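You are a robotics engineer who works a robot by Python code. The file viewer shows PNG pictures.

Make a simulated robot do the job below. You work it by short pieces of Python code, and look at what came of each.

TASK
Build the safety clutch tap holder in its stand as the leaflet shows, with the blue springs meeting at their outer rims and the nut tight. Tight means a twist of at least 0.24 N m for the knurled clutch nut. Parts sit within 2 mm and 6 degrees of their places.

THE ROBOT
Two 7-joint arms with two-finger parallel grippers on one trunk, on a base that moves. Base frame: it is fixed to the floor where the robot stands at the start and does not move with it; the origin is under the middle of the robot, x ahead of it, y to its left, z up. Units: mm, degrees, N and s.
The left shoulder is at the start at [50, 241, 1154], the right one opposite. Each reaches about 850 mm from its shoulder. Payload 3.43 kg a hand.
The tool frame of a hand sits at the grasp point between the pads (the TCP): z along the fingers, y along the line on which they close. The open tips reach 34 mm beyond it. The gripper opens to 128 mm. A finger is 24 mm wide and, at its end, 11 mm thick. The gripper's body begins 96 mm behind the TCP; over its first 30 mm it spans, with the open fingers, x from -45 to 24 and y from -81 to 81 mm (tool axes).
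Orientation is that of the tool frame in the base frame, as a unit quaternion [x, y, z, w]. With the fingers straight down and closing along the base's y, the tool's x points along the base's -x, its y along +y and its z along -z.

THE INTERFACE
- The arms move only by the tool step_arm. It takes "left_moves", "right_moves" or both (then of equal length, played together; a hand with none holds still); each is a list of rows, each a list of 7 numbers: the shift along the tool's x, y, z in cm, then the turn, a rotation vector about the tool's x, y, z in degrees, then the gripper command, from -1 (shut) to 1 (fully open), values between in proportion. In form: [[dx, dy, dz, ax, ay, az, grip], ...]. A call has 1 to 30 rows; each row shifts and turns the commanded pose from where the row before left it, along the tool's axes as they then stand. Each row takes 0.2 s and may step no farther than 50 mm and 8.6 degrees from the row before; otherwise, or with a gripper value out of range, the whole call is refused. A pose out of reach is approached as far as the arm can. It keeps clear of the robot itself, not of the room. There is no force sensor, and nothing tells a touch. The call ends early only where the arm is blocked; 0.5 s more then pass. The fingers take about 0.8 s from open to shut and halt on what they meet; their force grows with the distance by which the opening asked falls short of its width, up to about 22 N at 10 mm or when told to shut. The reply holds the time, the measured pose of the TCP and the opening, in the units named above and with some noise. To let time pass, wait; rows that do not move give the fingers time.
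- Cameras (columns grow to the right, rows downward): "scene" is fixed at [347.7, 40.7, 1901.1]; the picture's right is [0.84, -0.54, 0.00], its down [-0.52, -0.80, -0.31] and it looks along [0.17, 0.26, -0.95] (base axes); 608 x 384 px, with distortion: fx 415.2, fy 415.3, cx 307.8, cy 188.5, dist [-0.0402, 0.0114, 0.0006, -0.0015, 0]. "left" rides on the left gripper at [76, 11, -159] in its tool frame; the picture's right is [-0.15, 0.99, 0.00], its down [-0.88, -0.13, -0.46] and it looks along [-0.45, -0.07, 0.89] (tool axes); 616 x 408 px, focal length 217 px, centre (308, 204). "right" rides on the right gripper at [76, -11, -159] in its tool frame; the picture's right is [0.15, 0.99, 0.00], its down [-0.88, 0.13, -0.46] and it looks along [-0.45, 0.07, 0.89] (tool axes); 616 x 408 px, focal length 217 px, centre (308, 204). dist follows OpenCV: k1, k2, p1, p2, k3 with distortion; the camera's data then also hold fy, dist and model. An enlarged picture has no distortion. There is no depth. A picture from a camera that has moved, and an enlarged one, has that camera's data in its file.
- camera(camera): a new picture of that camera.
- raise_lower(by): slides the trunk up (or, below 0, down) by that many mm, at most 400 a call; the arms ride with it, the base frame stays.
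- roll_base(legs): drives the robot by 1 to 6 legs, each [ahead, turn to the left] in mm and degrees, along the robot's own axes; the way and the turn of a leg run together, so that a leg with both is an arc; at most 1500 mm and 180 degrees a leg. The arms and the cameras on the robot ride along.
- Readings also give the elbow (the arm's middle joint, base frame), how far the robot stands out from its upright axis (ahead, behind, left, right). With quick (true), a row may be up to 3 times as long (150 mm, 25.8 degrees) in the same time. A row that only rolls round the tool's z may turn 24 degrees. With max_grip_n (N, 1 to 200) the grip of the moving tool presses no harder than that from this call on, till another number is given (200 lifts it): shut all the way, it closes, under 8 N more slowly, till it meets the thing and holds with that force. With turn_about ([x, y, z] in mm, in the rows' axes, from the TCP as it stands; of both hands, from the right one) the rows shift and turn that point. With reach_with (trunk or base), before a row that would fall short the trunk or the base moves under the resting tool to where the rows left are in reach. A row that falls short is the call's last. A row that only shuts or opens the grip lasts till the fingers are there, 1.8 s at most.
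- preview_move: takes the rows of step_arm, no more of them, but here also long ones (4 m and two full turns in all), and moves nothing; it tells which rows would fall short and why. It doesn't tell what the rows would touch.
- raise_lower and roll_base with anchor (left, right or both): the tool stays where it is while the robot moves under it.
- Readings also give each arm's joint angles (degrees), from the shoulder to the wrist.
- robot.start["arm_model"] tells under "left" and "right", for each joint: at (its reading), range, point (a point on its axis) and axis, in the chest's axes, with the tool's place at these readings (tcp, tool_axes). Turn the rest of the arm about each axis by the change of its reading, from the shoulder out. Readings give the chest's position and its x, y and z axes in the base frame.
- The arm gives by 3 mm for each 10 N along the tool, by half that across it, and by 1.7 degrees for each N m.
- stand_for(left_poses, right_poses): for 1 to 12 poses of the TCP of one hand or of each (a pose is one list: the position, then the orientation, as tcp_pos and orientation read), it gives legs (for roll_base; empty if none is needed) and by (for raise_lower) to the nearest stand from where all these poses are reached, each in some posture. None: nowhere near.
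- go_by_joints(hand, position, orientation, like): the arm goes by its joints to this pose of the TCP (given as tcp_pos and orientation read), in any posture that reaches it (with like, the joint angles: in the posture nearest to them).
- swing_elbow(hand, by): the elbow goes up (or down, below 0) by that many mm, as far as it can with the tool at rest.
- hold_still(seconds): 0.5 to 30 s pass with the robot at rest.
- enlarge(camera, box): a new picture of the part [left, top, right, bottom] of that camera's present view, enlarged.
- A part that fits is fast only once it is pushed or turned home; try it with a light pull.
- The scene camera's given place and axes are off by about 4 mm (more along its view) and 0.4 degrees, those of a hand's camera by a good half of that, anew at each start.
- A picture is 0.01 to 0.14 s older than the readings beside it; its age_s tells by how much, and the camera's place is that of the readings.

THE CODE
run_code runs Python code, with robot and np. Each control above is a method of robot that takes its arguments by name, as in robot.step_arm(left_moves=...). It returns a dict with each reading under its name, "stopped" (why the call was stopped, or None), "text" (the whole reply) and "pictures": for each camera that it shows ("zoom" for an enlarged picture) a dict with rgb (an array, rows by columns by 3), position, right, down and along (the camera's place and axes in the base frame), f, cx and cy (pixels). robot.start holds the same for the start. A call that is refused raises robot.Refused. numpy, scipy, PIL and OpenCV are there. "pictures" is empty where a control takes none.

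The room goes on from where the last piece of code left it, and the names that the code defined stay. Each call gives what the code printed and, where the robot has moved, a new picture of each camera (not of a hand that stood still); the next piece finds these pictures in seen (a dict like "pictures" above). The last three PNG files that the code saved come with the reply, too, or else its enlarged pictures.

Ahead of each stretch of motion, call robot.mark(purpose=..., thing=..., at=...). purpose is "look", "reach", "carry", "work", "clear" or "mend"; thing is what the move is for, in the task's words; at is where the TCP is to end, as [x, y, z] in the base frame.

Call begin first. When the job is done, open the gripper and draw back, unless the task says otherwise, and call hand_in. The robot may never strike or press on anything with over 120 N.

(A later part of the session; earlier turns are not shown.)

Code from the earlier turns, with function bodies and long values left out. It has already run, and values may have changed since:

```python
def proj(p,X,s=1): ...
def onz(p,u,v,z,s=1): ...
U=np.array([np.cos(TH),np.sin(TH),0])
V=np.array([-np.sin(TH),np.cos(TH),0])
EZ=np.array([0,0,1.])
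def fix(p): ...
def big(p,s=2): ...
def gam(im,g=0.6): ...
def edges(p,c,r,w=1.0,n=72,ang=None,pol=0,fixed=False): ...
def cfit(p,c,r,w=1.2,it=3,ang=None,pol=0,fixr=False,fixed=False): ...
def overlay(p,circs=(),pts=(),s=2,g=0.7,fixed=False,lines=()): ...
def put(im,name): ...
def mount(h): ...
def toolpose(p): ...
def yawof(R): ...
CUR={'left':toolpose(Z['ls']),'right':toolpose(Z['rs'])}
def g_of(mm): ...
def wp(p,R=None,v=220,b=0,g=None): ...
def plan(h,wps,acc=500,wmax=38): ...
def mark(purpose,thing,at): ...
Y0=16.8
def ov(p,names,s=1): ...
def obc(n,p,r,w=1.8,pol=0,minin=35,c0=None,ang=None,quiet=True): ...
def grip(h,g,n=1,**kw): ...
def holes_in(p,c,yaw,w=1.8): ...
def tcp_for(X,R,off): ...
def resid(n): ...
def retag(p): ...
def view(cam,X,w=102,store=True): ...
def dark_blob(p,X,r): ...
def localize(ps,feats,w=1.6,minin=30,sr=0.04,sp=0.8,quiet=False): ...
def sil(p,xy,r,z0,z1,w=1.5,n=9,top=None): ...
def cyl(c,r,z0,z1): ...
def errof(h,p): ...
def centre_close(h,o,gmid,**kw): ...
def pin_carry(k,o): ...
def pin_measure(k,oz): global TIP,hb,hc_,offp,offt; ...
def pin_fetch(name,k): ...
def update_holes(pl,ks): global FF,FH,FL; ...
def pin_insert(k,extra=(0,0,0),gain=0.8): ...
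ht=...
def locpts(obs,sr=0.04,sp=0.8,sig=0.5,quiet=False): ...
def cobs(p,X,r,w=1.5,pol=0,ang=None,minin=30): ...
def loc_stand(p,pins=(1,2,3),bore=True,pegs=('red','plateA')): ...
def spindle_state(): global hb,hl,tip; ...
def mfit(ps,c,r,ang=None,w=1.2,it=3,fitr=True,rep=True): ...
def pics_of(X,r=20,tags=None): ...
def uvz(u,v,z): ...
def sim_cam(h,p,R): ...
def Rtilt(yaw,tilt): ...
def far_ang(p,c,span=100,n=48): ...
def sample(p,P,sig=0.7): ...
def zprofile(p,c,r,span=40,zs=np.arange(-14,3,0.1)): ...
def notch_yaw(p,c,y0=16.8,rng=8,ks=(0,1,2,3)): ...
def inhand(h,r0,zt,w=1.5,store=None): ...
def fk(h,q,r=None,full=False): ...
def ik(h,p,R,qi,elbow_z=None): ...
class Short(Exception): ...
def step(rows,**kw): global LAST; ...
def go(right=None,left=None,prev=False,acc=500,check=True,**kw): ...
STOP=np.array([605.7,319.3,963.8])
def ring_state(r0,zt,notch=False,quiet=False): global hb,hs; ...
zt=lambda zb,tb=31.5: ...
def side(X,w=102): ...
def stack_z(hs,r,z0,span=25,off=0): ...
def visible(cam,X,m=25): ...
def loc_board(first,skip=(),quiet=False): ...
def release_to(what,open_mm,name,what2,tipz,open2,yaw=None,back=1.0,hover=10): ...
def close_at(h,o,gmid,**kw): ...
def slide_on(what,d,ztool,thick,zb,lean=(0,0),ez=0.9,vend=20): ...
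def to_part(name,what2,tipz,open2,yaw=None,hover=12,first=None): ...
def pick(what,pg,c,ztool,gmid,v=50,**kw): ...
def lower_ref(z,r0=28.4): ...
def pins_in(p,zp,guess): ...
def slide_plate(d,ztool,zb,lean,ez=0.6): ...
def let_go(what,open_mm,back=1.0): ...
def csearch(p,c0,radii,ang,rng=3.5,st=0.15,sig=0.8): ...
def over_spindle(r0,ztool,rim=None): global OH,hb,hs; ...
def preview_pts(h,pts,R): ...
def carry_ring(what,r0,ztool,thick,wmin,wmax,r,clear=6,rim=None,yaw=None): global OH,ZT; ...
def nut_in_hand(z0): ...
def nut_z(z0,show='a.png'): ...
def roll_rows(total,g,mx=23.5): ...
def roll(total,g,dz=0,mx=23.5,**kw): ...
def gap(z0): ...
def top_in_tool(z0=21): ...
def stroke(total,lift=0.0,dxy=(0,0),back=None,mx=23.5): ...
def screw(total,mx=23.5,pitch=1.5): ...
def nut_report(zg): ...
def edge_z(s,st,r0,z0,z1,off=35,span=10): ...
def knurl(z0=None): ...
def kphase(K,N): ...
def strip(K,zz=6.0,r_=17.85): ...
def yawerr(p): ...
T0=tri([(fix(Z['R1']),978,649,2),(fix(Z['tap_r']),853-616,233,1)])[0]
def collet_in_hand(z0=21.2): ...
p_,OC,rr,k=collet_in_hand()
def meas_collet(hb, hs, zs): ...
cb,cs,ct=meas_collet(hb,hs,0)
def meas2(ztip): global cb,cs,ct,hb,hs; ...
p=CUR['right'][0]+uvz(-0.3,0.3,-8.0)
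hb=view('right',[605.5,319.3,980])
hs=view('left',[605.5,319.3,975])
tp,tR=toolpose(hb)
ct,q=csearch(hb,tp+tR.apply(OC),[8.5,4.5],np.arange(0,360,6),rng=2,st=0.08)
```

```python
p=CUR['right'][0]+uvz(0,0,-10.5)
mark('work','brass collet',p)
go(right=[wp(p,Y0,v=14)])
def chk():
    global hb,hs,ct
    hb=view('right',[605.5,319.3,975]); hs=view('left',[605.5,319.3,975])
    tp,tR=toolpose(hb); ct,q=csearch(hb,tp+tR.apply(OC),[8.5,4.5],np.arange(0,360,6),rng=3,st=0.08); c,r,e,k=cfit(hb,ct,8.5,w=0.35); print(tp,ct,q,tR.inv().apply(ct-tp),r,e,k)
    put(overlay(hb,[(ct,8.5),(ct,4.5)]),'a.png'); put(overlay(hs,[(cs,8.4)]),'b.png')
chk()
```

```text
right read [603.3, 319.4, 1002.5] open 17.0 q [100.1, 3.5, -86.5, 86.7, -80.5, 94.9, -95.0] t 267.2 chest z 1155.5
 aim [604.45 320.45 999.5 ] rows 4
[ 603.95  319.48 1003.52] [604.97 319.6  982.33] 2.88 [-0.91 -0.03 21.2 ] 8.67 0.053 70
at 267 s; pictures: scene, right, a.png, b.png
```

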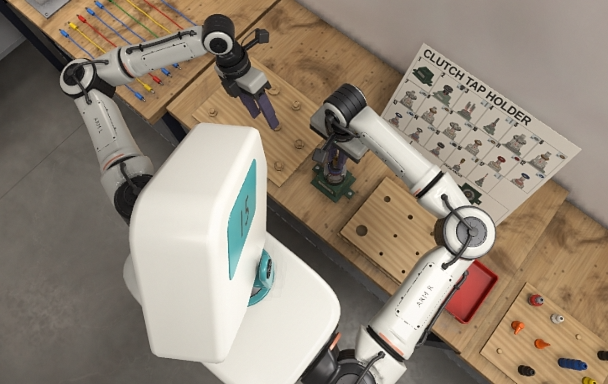

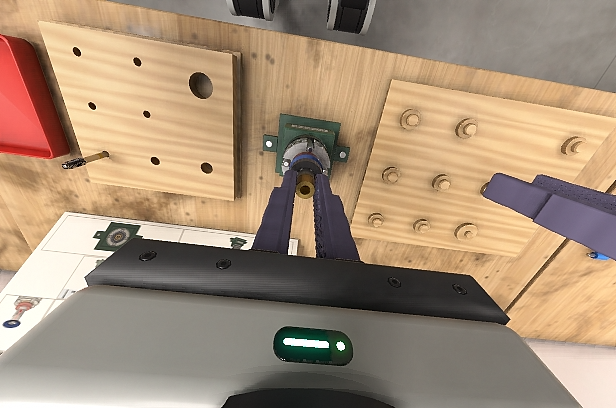

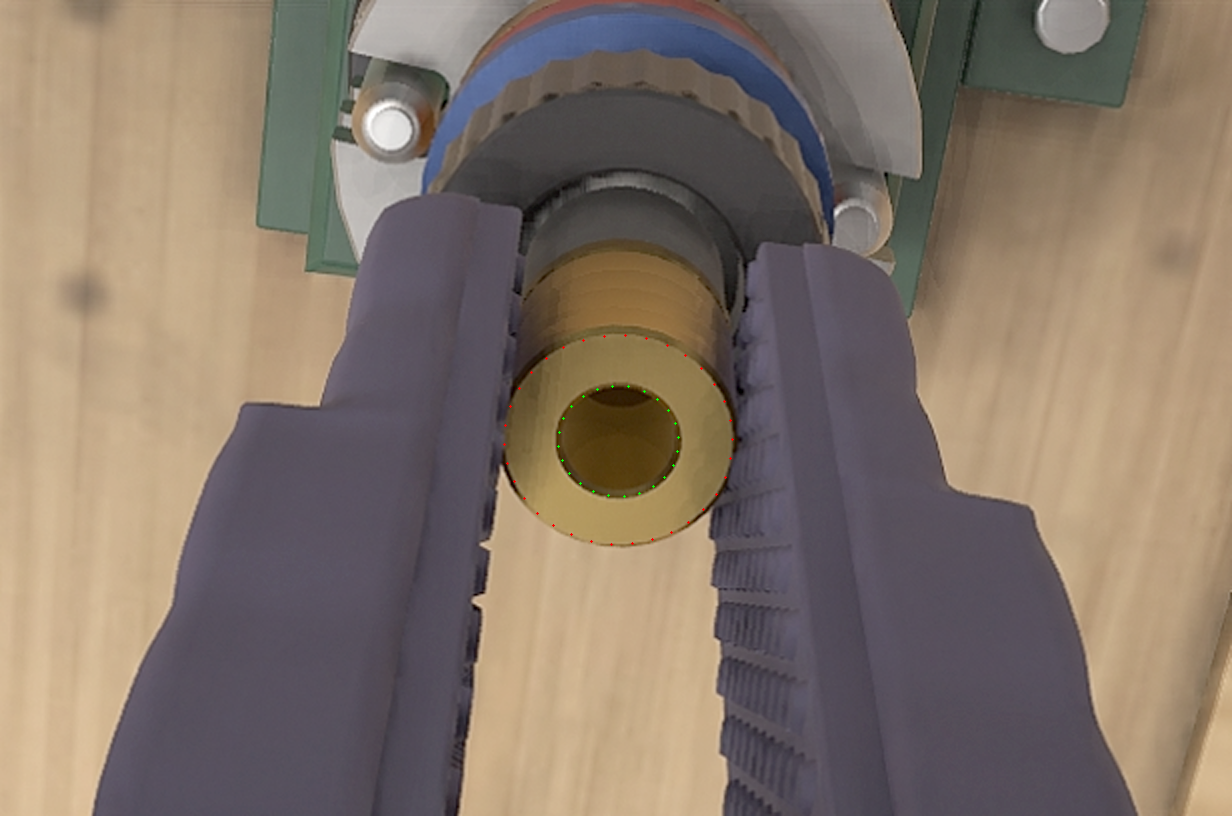

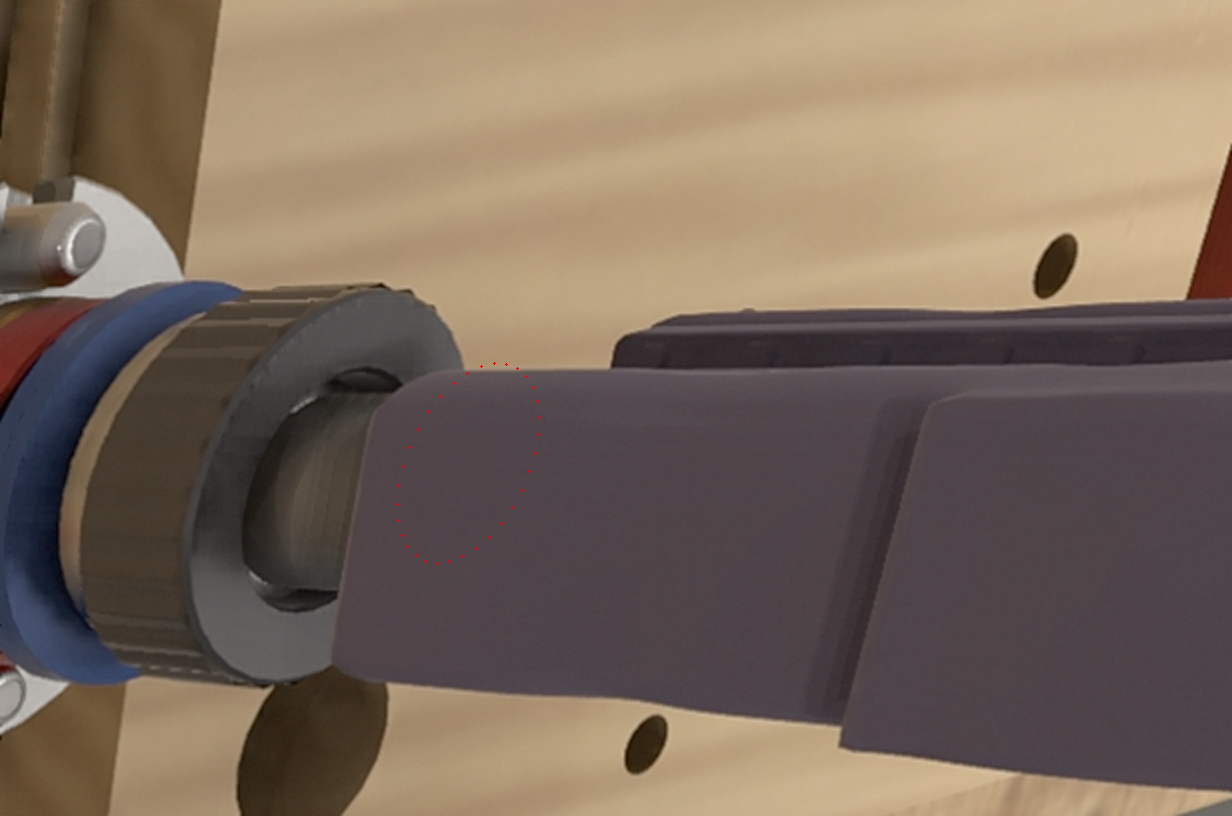

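```python
p=CUR['right'][0].copy()
mark('clear','brass collet',p+45*EZ)
R=CUR['right'][1]
step({'right':[[0,0,-0.3,0,0,0,-1.0],[0,0,0,0,0,0,g_of(34)]]}); CUR['right']=(p+3*EZ,R)
H=T0+EZ*52
mark('reach','tap',H)
go(right=[wp(p+EZ*48,Y0,v=150,b=15,g=g_of(34)),wp(np.r_[H[:2]*0.85+p[:2]*0.15,1030],Y0,v=260,b=40,g=g_of(34)),wp(H,Y0,v=160,g=g_of(34))])
hs=view('left',[605.5,319.3,970]); ht=view('right',T0-EZ*25)
put(gam(big(hs,2),0.7),'a.png'); put(overlay(ht,[(T0,5),(np.r_[T0[:2],845.5],4.5)]),'b.png')
```

```text
right read [604.7, 320.6, 1001.0] open 33.9 q [100.0, 3.5, -86.6, 86.9, -80.6, 94.8, -94.9] t 268.1 chest z 1155.2
Traceback (most recent call last):
  File "code120", line 7, in <module>
    go(right=[wp(p+EZ*48,Y0,v=150,b=15,g=g_of(34)),wp(np.r_[H[:2]*0.85+p[:2]*0.15,1030],Y0,v=260,b=40,g=g_of(34)),wp(H,Y0,v=160,g=g_of(34))])
    ~~^^^^^^^^^^^^^^^^^^^^^^^^^^^^^^^^^^^^^^^^^^^^^^^^^^^^^^^^^^^^^^^^^^^^^^^^^^^^^^^^^^^^^^^^^^^^^^^^^^^^^^^^^^^^^^^^^^^^^^^^^^^^^^^^^^^^^^^
  File "code62", line 22, in go
    r=step({h:x[0] for h,x in pl.items()},**kw)
  File "code62", line 8, in step
    r=robot.step_arm(**{h+'_moves':x[i:i+30] for h,x in full.items()},**kw); LAST=r
Refused: row 5 steps farther than a row can; nothing moved
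at 268 s; pictures: scene, right
```

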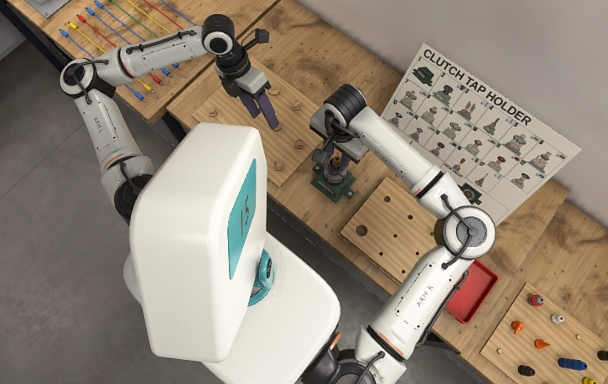

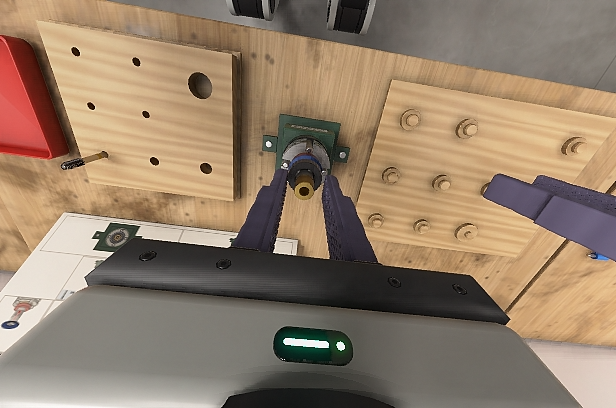

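```python
hc=view('right',[605.5,319.3,975])
mark('reach','tap',H)
go(right=[wp(p+EZ*50,Y0,v=150,b=12,g=g_of(34)),wp(np.r_[H[:2]*0.85+p[:2]*0.15,1020],Y0,v=225,b=40,g=g_of(34)),wp(H,Y0,v=160,g=g_of(34))])
hs=view('left',[605.5,319.3,970]); ht=view('right',T0-EZ*25)
put(gam(big(hs,2),0.7),'a.png'); put(overlay(ht,[(T0,5),(np.r_[T0[:2],845.5],4.5)]),'b.png'); put(gam(big(hc,2),0.7),'c.png')
```

```text
right read [731.5, 55.8, 960.1] open 33.9 q [93.3, 51.2, -86.4, 105.8, -86.7, 95.4, -124.1] t 270.9 chest z 1153.9
 aim [731.42  55.03 959.22] rows 12
at 271 s; pictures: scene, right, a.png, b.png, c.png
```

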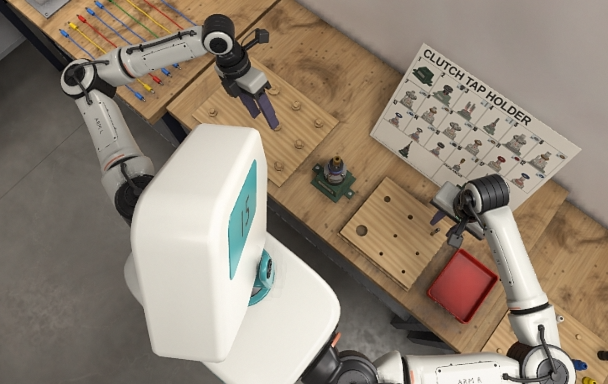

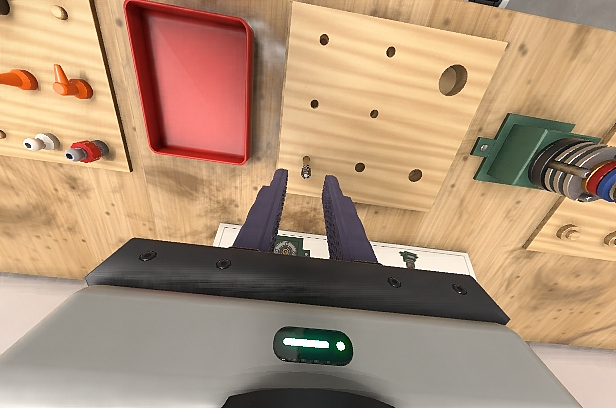

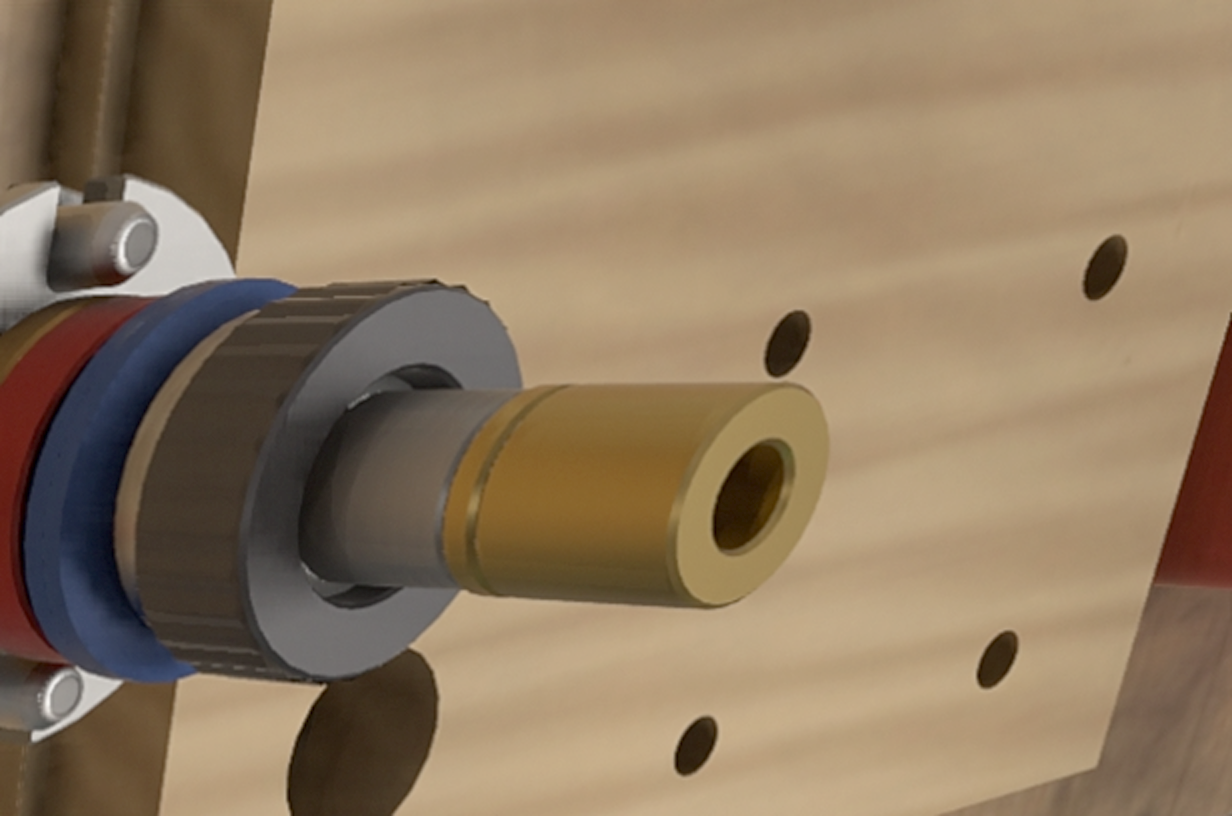

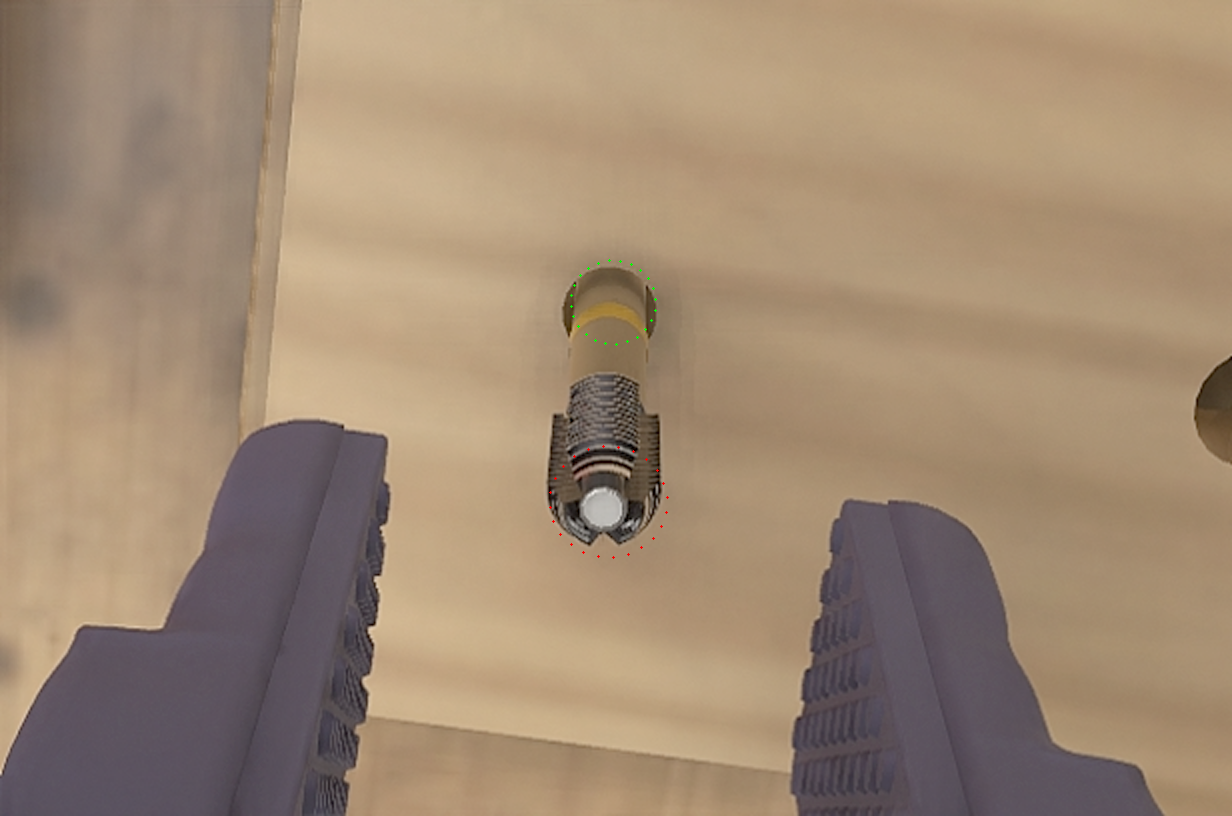

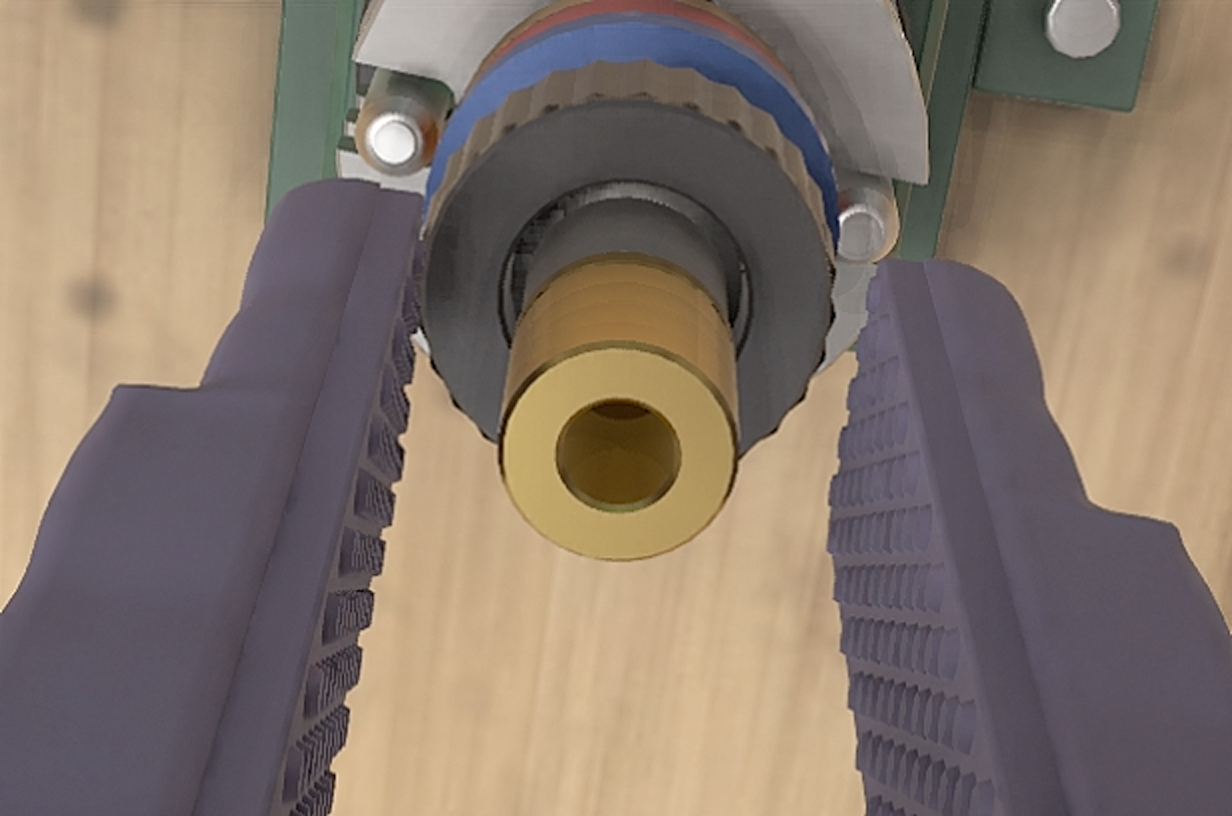

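```python
tp,tR=toolpose(ht); print('tool',tp)
Tt=onz(fix(ht),603,509,T0[2],2); print('tap top',Tt,tR.inv().apply(Tt-tp))
hc_,r,e,k=cfit(ht,np.r_[T0[:2]+[0.4,0],845.5],4.9,w=0.6,ang=np.r_[np.linspace(Y0+60,Y0+135,15),np.linspace(Y0+225,Y0+300,15)]); print('hole',hc_,r,e,k,tR.inv().apply(hc_-tp))
# collet top and hole depth
tp2,tR2=toolpose(hc); cc,q=csearch(hc,np.array([605.5,319.5,982.3]),[8.6,4.5],np.arange(0,360,6),rng=3,st=0.08); print('collet',cc,q)
for D in (14,16,18,20):
    X=onz(fix(hc),621,419,cc[2]-D,2); print(D,np.linalg.norm((X-cc)[:2]))
X=onz(fix(hc),617,503,cc[2]-0.4,2); print('hole r',np.linalg.norm((X-cc)[:2]))
tl=view('left',T0-EZ*30,w=60)
z=robot.enlarge(camera='scene',box=[375,110,455,175])['pictures']['zoom']
put(gam(big(tl,2),0.8),'a.png'); put(big(z,2),'b.png')
```

```text
tool [733.18  55.28 960.42]
tap top [732.15  54.85 907.22] [ 1.4   0.14 53.19]
hole [732.64  55.17 845.5 ] 4.98 0.022 28 [  1.18   0.57 114.91]
collet [605.7 319.3 982.3] 3.89
14 2.9052054057487084
16 3.7653530617027777
18 4.62568174432396
20 5.486106288715498
hole r 3.8898379431904324
at 271 s; pictures: a.png, b.png
```

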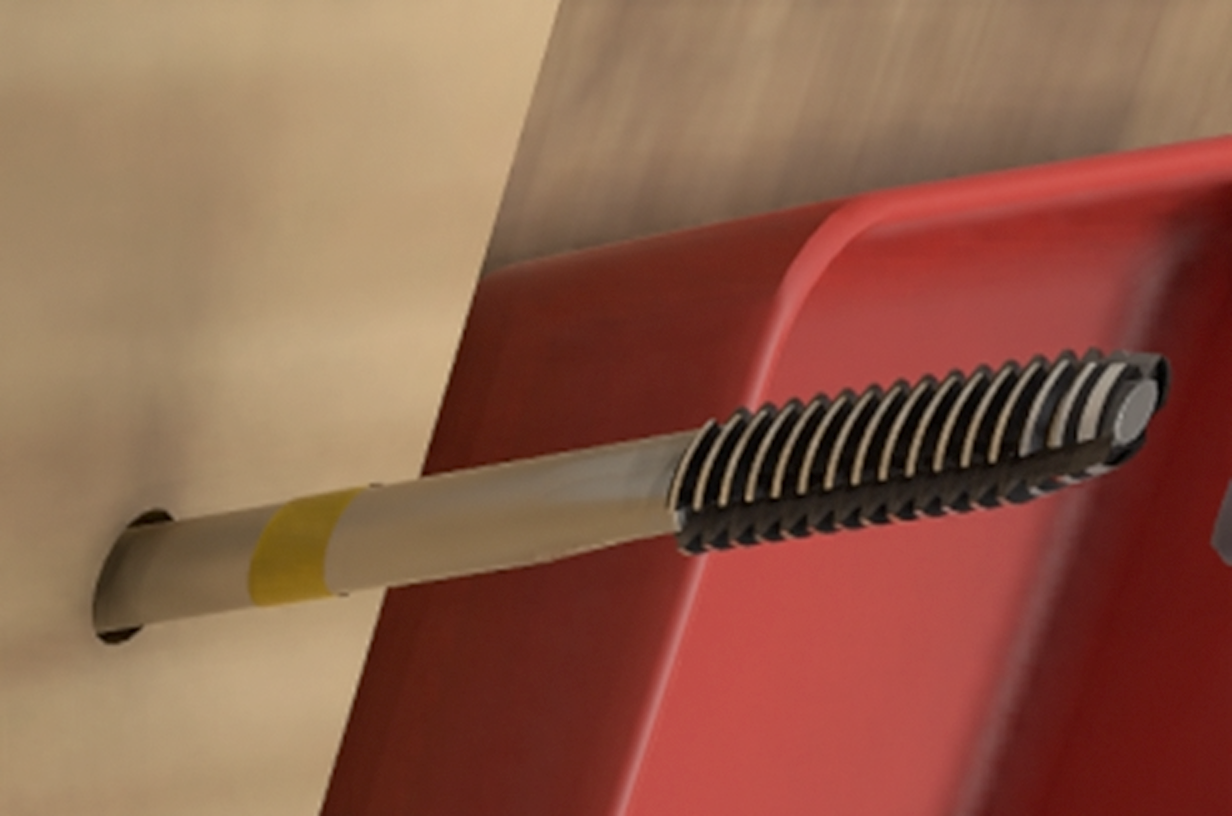

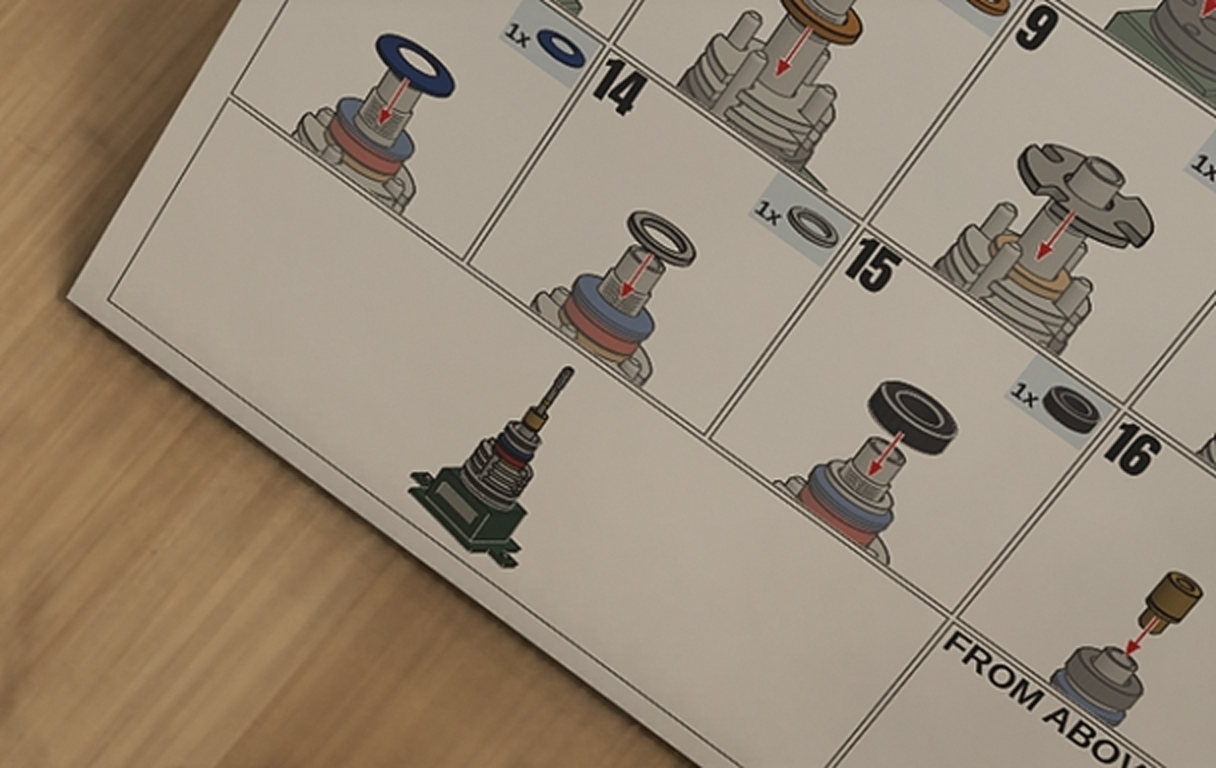

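```python
p=CUR['right'][0]+uvz(-1.2,0.2,-45.0)
mark('reach','tap',p)
go(right=[wp(p,Y0,v=90,g=g_of(22))])
h0=view('right',T0-EZ*25); tp,tR=toolpose(h0)
hc_,r,e,k=cfit(h0,np.r_[T0[:2]+[0.8,0],845.5],4.98,w=1.0,fixr=True,ang=np.r_[np.linspace(Y0+80,Y0+150,15),np.linspace(Y0+210,Y0+280,15)]); print('hole',hc_,r,e,k,tR.inv().apply(hc_-tp))
c,q=csearch(h0,np.r_[hc_[:2],T0[2]],[1.75],np.arange(0,360,10),rng=2.5,st=0.08); ot=tR.inv().apply(c-tp); print('top',c,q,ot)
put(overlay(h0,[(c,1.75),(hc_,4.98)]),'a.png')
```

```text
right read [730.7, 54.4, 914.1] open 22.2 q [89.5, 51.7, -90.0, 106.8, -90.7, 89.8, -123.7] t 272.0 chest z 1154.7
 aim [730.21  54.88 914.22] rows 4
hole [732.87  54.35 845.5 ] 4.98 0.038 22 [-1.58  0.29 70.21]
top [732.13  54.09 907.22] 2.38 [-0.98 -0.21  8.48]
at 272 s; pictures: scene, right, a.png
```

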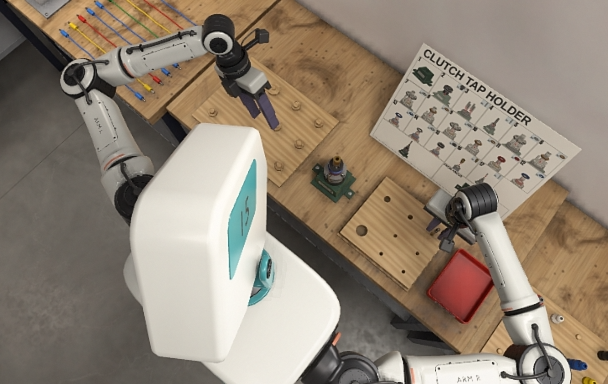

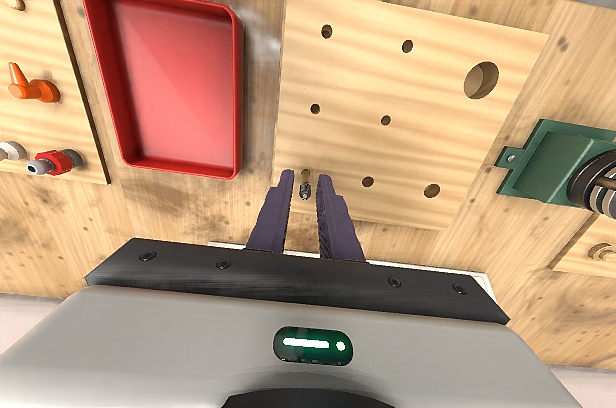

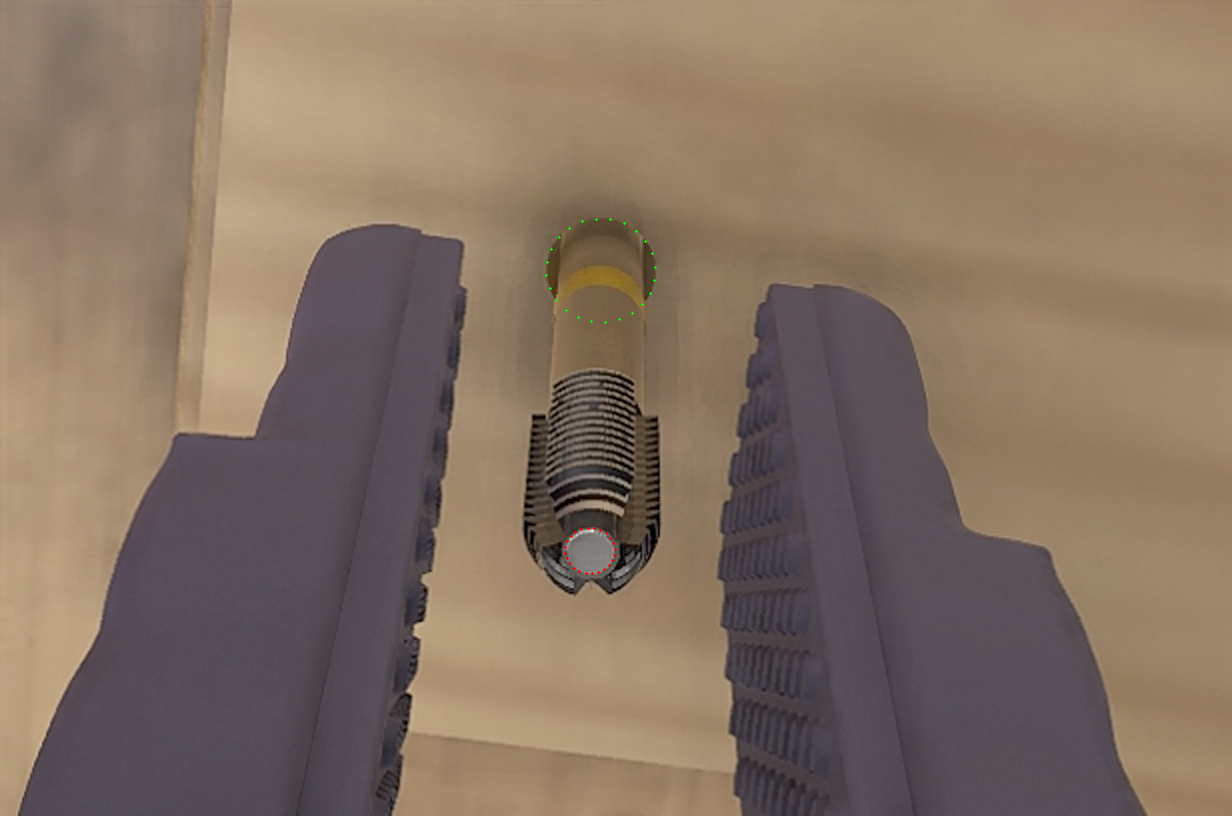

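```python
grip('right',g_of(13)); grip('right',-1.0)
h1=view('right',T0-EZ*25); tp,tR=toolpose(h1)
c,q=csearch(h1,tp+tR.apply(ot),[1.85],np.arange(0,360,10),rng=2.5,st=0.08); ot1=tR.inv().apply(c-tp); print('top',c,q,ot1)
put(overlay(h1,[(c,1.85)]),'a.png')
```

```text
right read [730.7, 54.3, 914.1] open 13.3 q [89.5, 51.7, -90.0, 106.8, -90.7, 89.8, -123.7] t 272.8 chest z 1154.6
right read [730.7, 54.3, 914.1] open 7.9 q [89.5, 51.7, -90.0, 106.8, -90.7, 89.8, -123.7] t 273.6 chest z 1154.6
top [732.17  54.08 907.23] 2.14 [-1.14 -0.2   8.49]
at 274 s; pictures: scene, right, a.png
```

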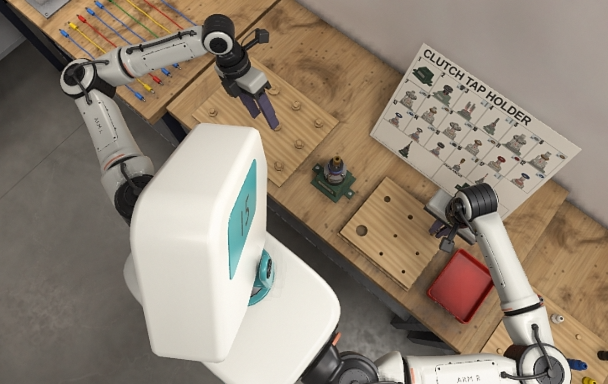

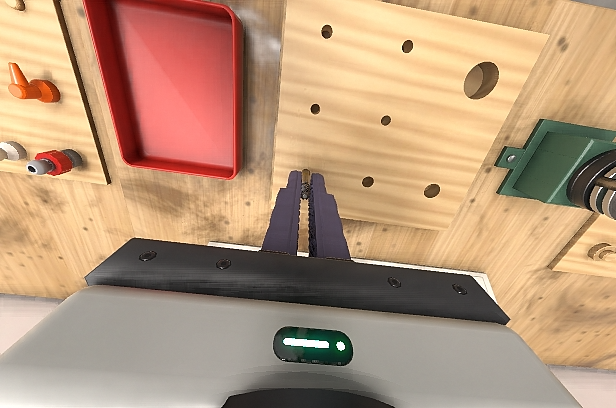

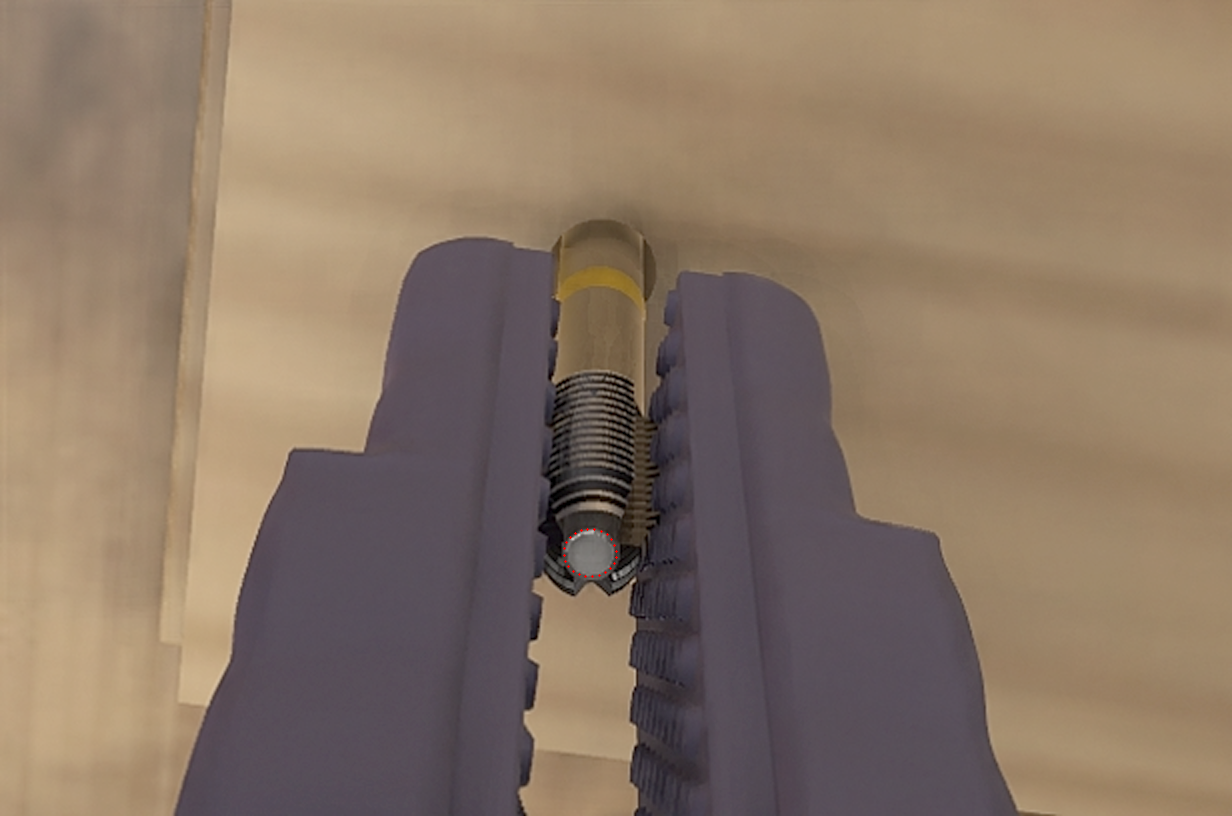

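```python
p=CUR['right'][0].copy(); Hc=np.array([604.4,319.2,1082.0]); d=(p-Hc)*[1,1,0]; d/=np.linalg.norm(d)
mark('carry','tap',Hc)
go(right=[wp(p+EZ*60,Y0,v=120,b=25),wp(np.r_[(Hc+d*80)[:2],1100],Y0,v=220,b=35),wp(Hc+EZ*12,Y0,v=140,b=8),wp(Hc,Y0,v=50)])
hb=view('right',[605.5,319.3,1010]); hs=view('left',[605.5,319.3,1000])
put(gam(big(hb,2),0.7),'a.png'); put(gam(big(hs,2),0.7),'b.png')
```

```text
right read [605.1, 319.3, 1081.1] open 7.9 q [110.2, 2.6, -84.6, 80.8, -71.1, 99.4, -98.2] t 276.8 chest z 1154.3
 aim [ 604.4  319.2 1082. ] rows 14
at 277 s; pictures: scene, right, a.png, b.png
```

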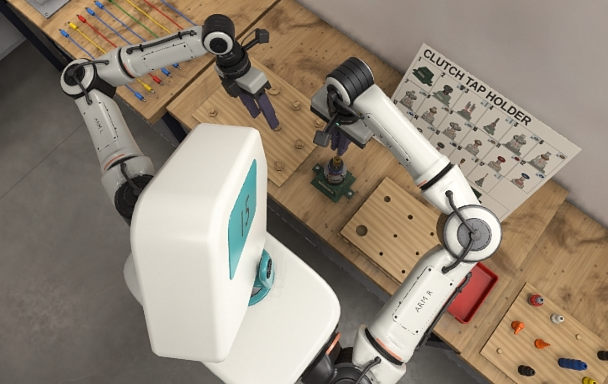

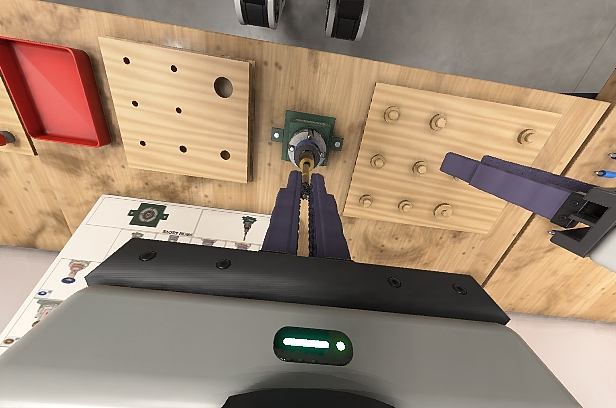

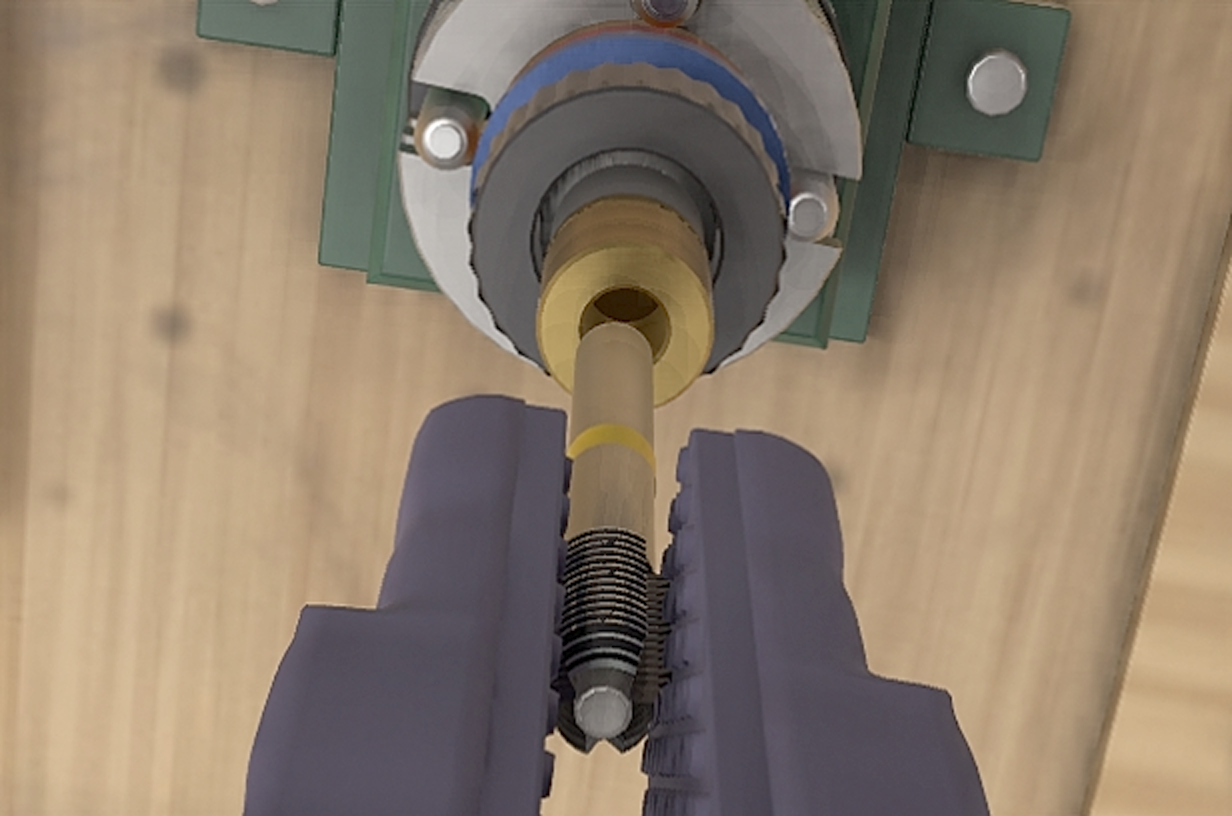

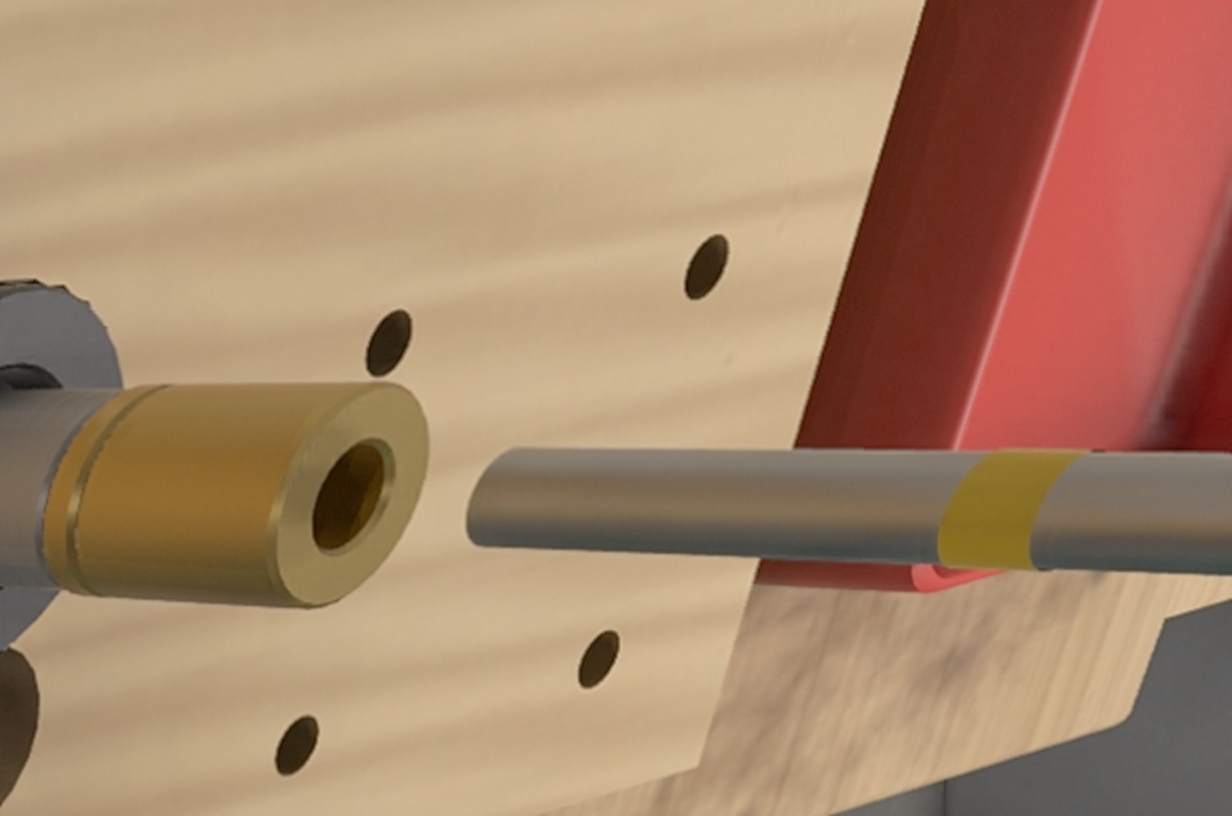

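```python
CT=np.array([605.7,319.3,982.3])
def meas3(zt,show=True):
    global cs,cb
    a=far_ang(hs,CT,0,1)[0]+180
    cs,q=csearch(hs,CT-[5,0,0],[8.5,4.45],a+np.linspace(-120,120,60),rng=4,st=0.08); print('collet hs',cs,q)
    nrm,o=sil(hs,cs,8.9,968,980,w=1.0,n=5); print(np.round(o.T,2))
    nrm,o=sil(hs,cs,3.7,zt+1.5,zt+38,w=2.2,n=9); print(np.round(o.T,2))
    a=far_ang(hb,CT,0,1)[0]+180
    cb,q=csearch(hb,CT,[8.6,4.5],a+np.linspace(-100,100,60),rng=3.5,st=0.08); print('collet hb',cb,q)
    n2,o2=sil(hb,cb,3.7,zt+1.5,zt+26,w=2.0,n=9); print(n2@V); print(np.round(o2.T,2))
    if show:
        put(overlay(hb,[(cb,8.6),(cb,4.5),(np.r_[cb[:2],zt],3.7)]),'a.png'); put(overlay(hs,[(cs,8.5),(cs,4.45),(np.r_[cs[:2],zt],3.7)]),'b.png')
meas3(993)
```

```text
collet hs [599.26 316.58 982.3 ] 2.7
[[968.   971.   974.   977.   980.  ]
 [ -0.07  -0.07  -0.03   0.     0.  ]
 [ -0.3   -0.3   -0.3   -0.3   -0.3 ]]
[[ 994.5   999.06 1003.62 1008.19 1012.75 1017.31 1021.88 1026.44 1031.  ]
 [   0.22    0.22    0.22    0.22    0.37    0.37    0.29    0.51    0.37]
 [   0.07    0.07    0.07    0.07   -1.76   -1.83   -1.91   -0.07    0.07]]
collet hb [605.72 319.8  982.3 ] 2.46
0.9924808840597259
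[[ 994.5   997.56 1000.62 1003.69 1006.75 1009.81 1012.88 1015.94 1019.  ]
 [  -0.87   -0.87   -0.87   -0.87   -0.87   -0.87   -0.87   -0.87    1.27]
 [  -1.13   -1.07   -1.     -1.07   -1.07   -1.4    -1.4    -1.4    -1.27]]
at 277 s; pictures: a.png, b.png
```

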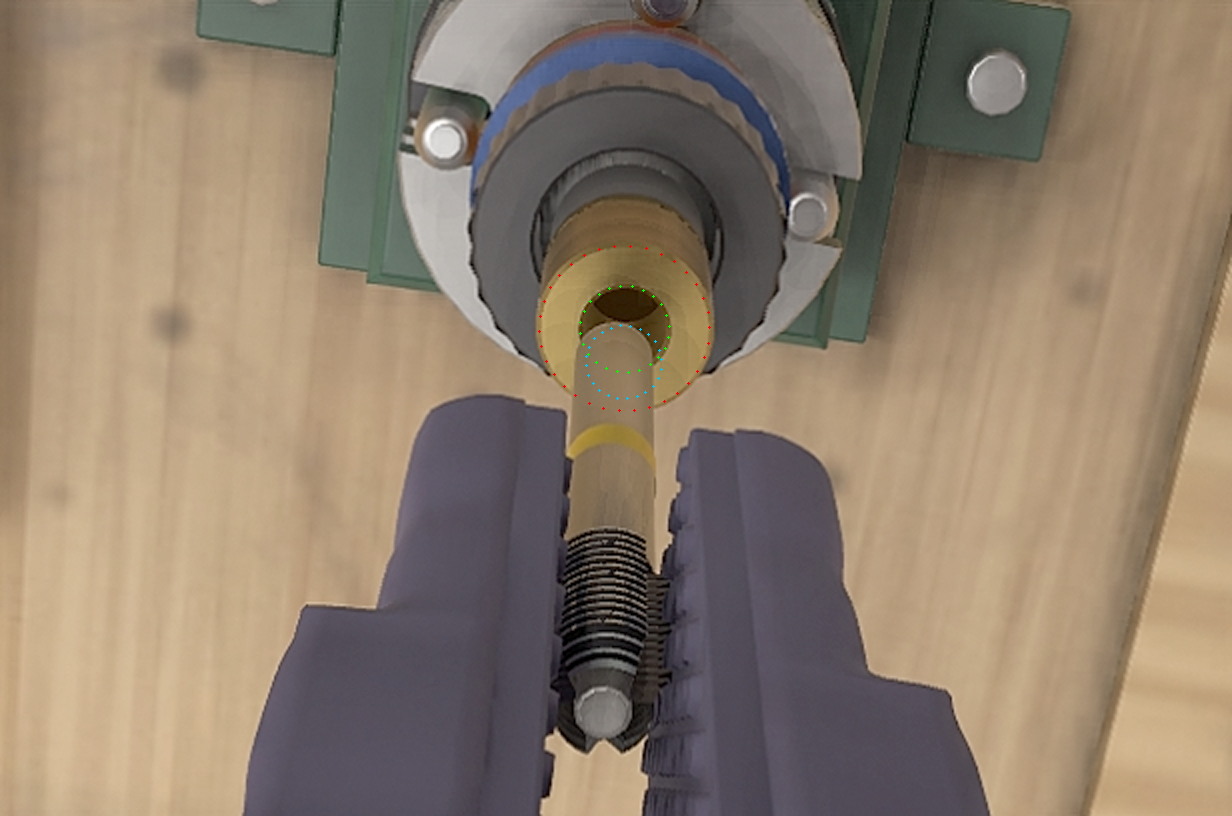

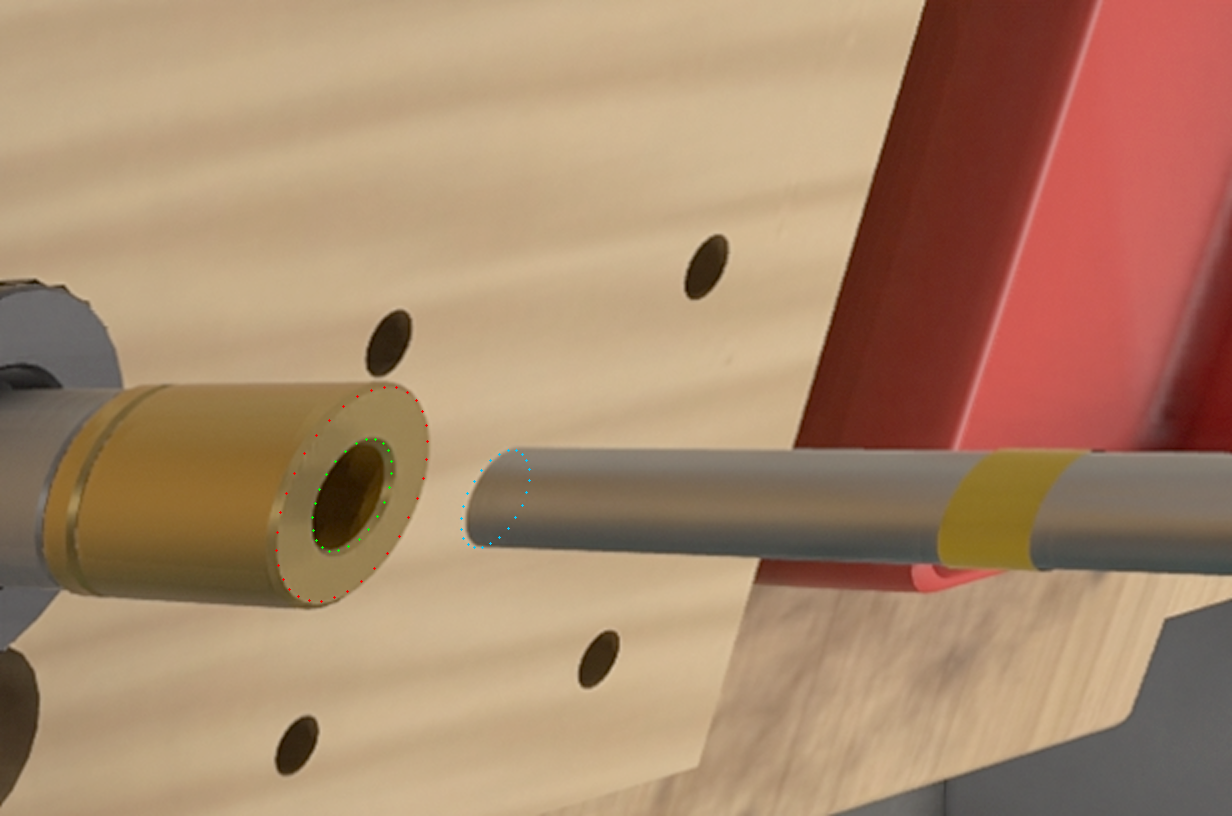

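```python
p=CUR['right'][0]+uvz(-0.1,0.85,-8.5)
mark('carry','tap',p-18*EZ)
go(right=[wp(p,Y0,v=20)])
hb=view('right',[605.5,319.3,1005]); hs=view('left',[605.5,319.3,995])
meas3(984.3)
```

```text
right read [602.7, 317.9, 1071.7] open 7.9 q [109.4, 2.6, -85.1, 81.5, -71.7, 98.5, -97.8] t 277.7 chest z 1154.3
 aim [ 604.06  319.98 1073.5 ] rows 3
collet hs [599.18 316.58 982.3 ] 2.35
[[968.   971.   974.   977.   980.  ]
 [  0.03   0.03   0.03   0.1    0.1 ]
 [ -0.2   -0.2   -0.2   -0.2   -0.17]]
[[ 985.8   990.36  994.92  999.49 1004.05 1008.61 1013.18 1017.74 1022.3 ]
 [   1.39   -0.07   -0.07   -0.07   -0.07   -0.07    0.07    0.22    0.  ]
 [  -0.29   -0.29   -0.29   -0.22   -0.29   -0.22   -1.69   -0.51   -0.22]]
collet hb [604.84 319.72 982.3 ] 2.25
0.9938136882958561
[[ 985.8   988.86  991.92  994.99  998.05 1001.11 1004.18 1007.24 1010.3 ]
 [   0.87    0.47    0.13    0.13    0.13    0.13    0.6     0.13    0.13]
 [  -0.73   -0.47   -0.07   -0.07    0.     -0.33   -0.33   -0.33   -0.27]]
at 278 s; pictures: scene, right, a.png, b.png
```

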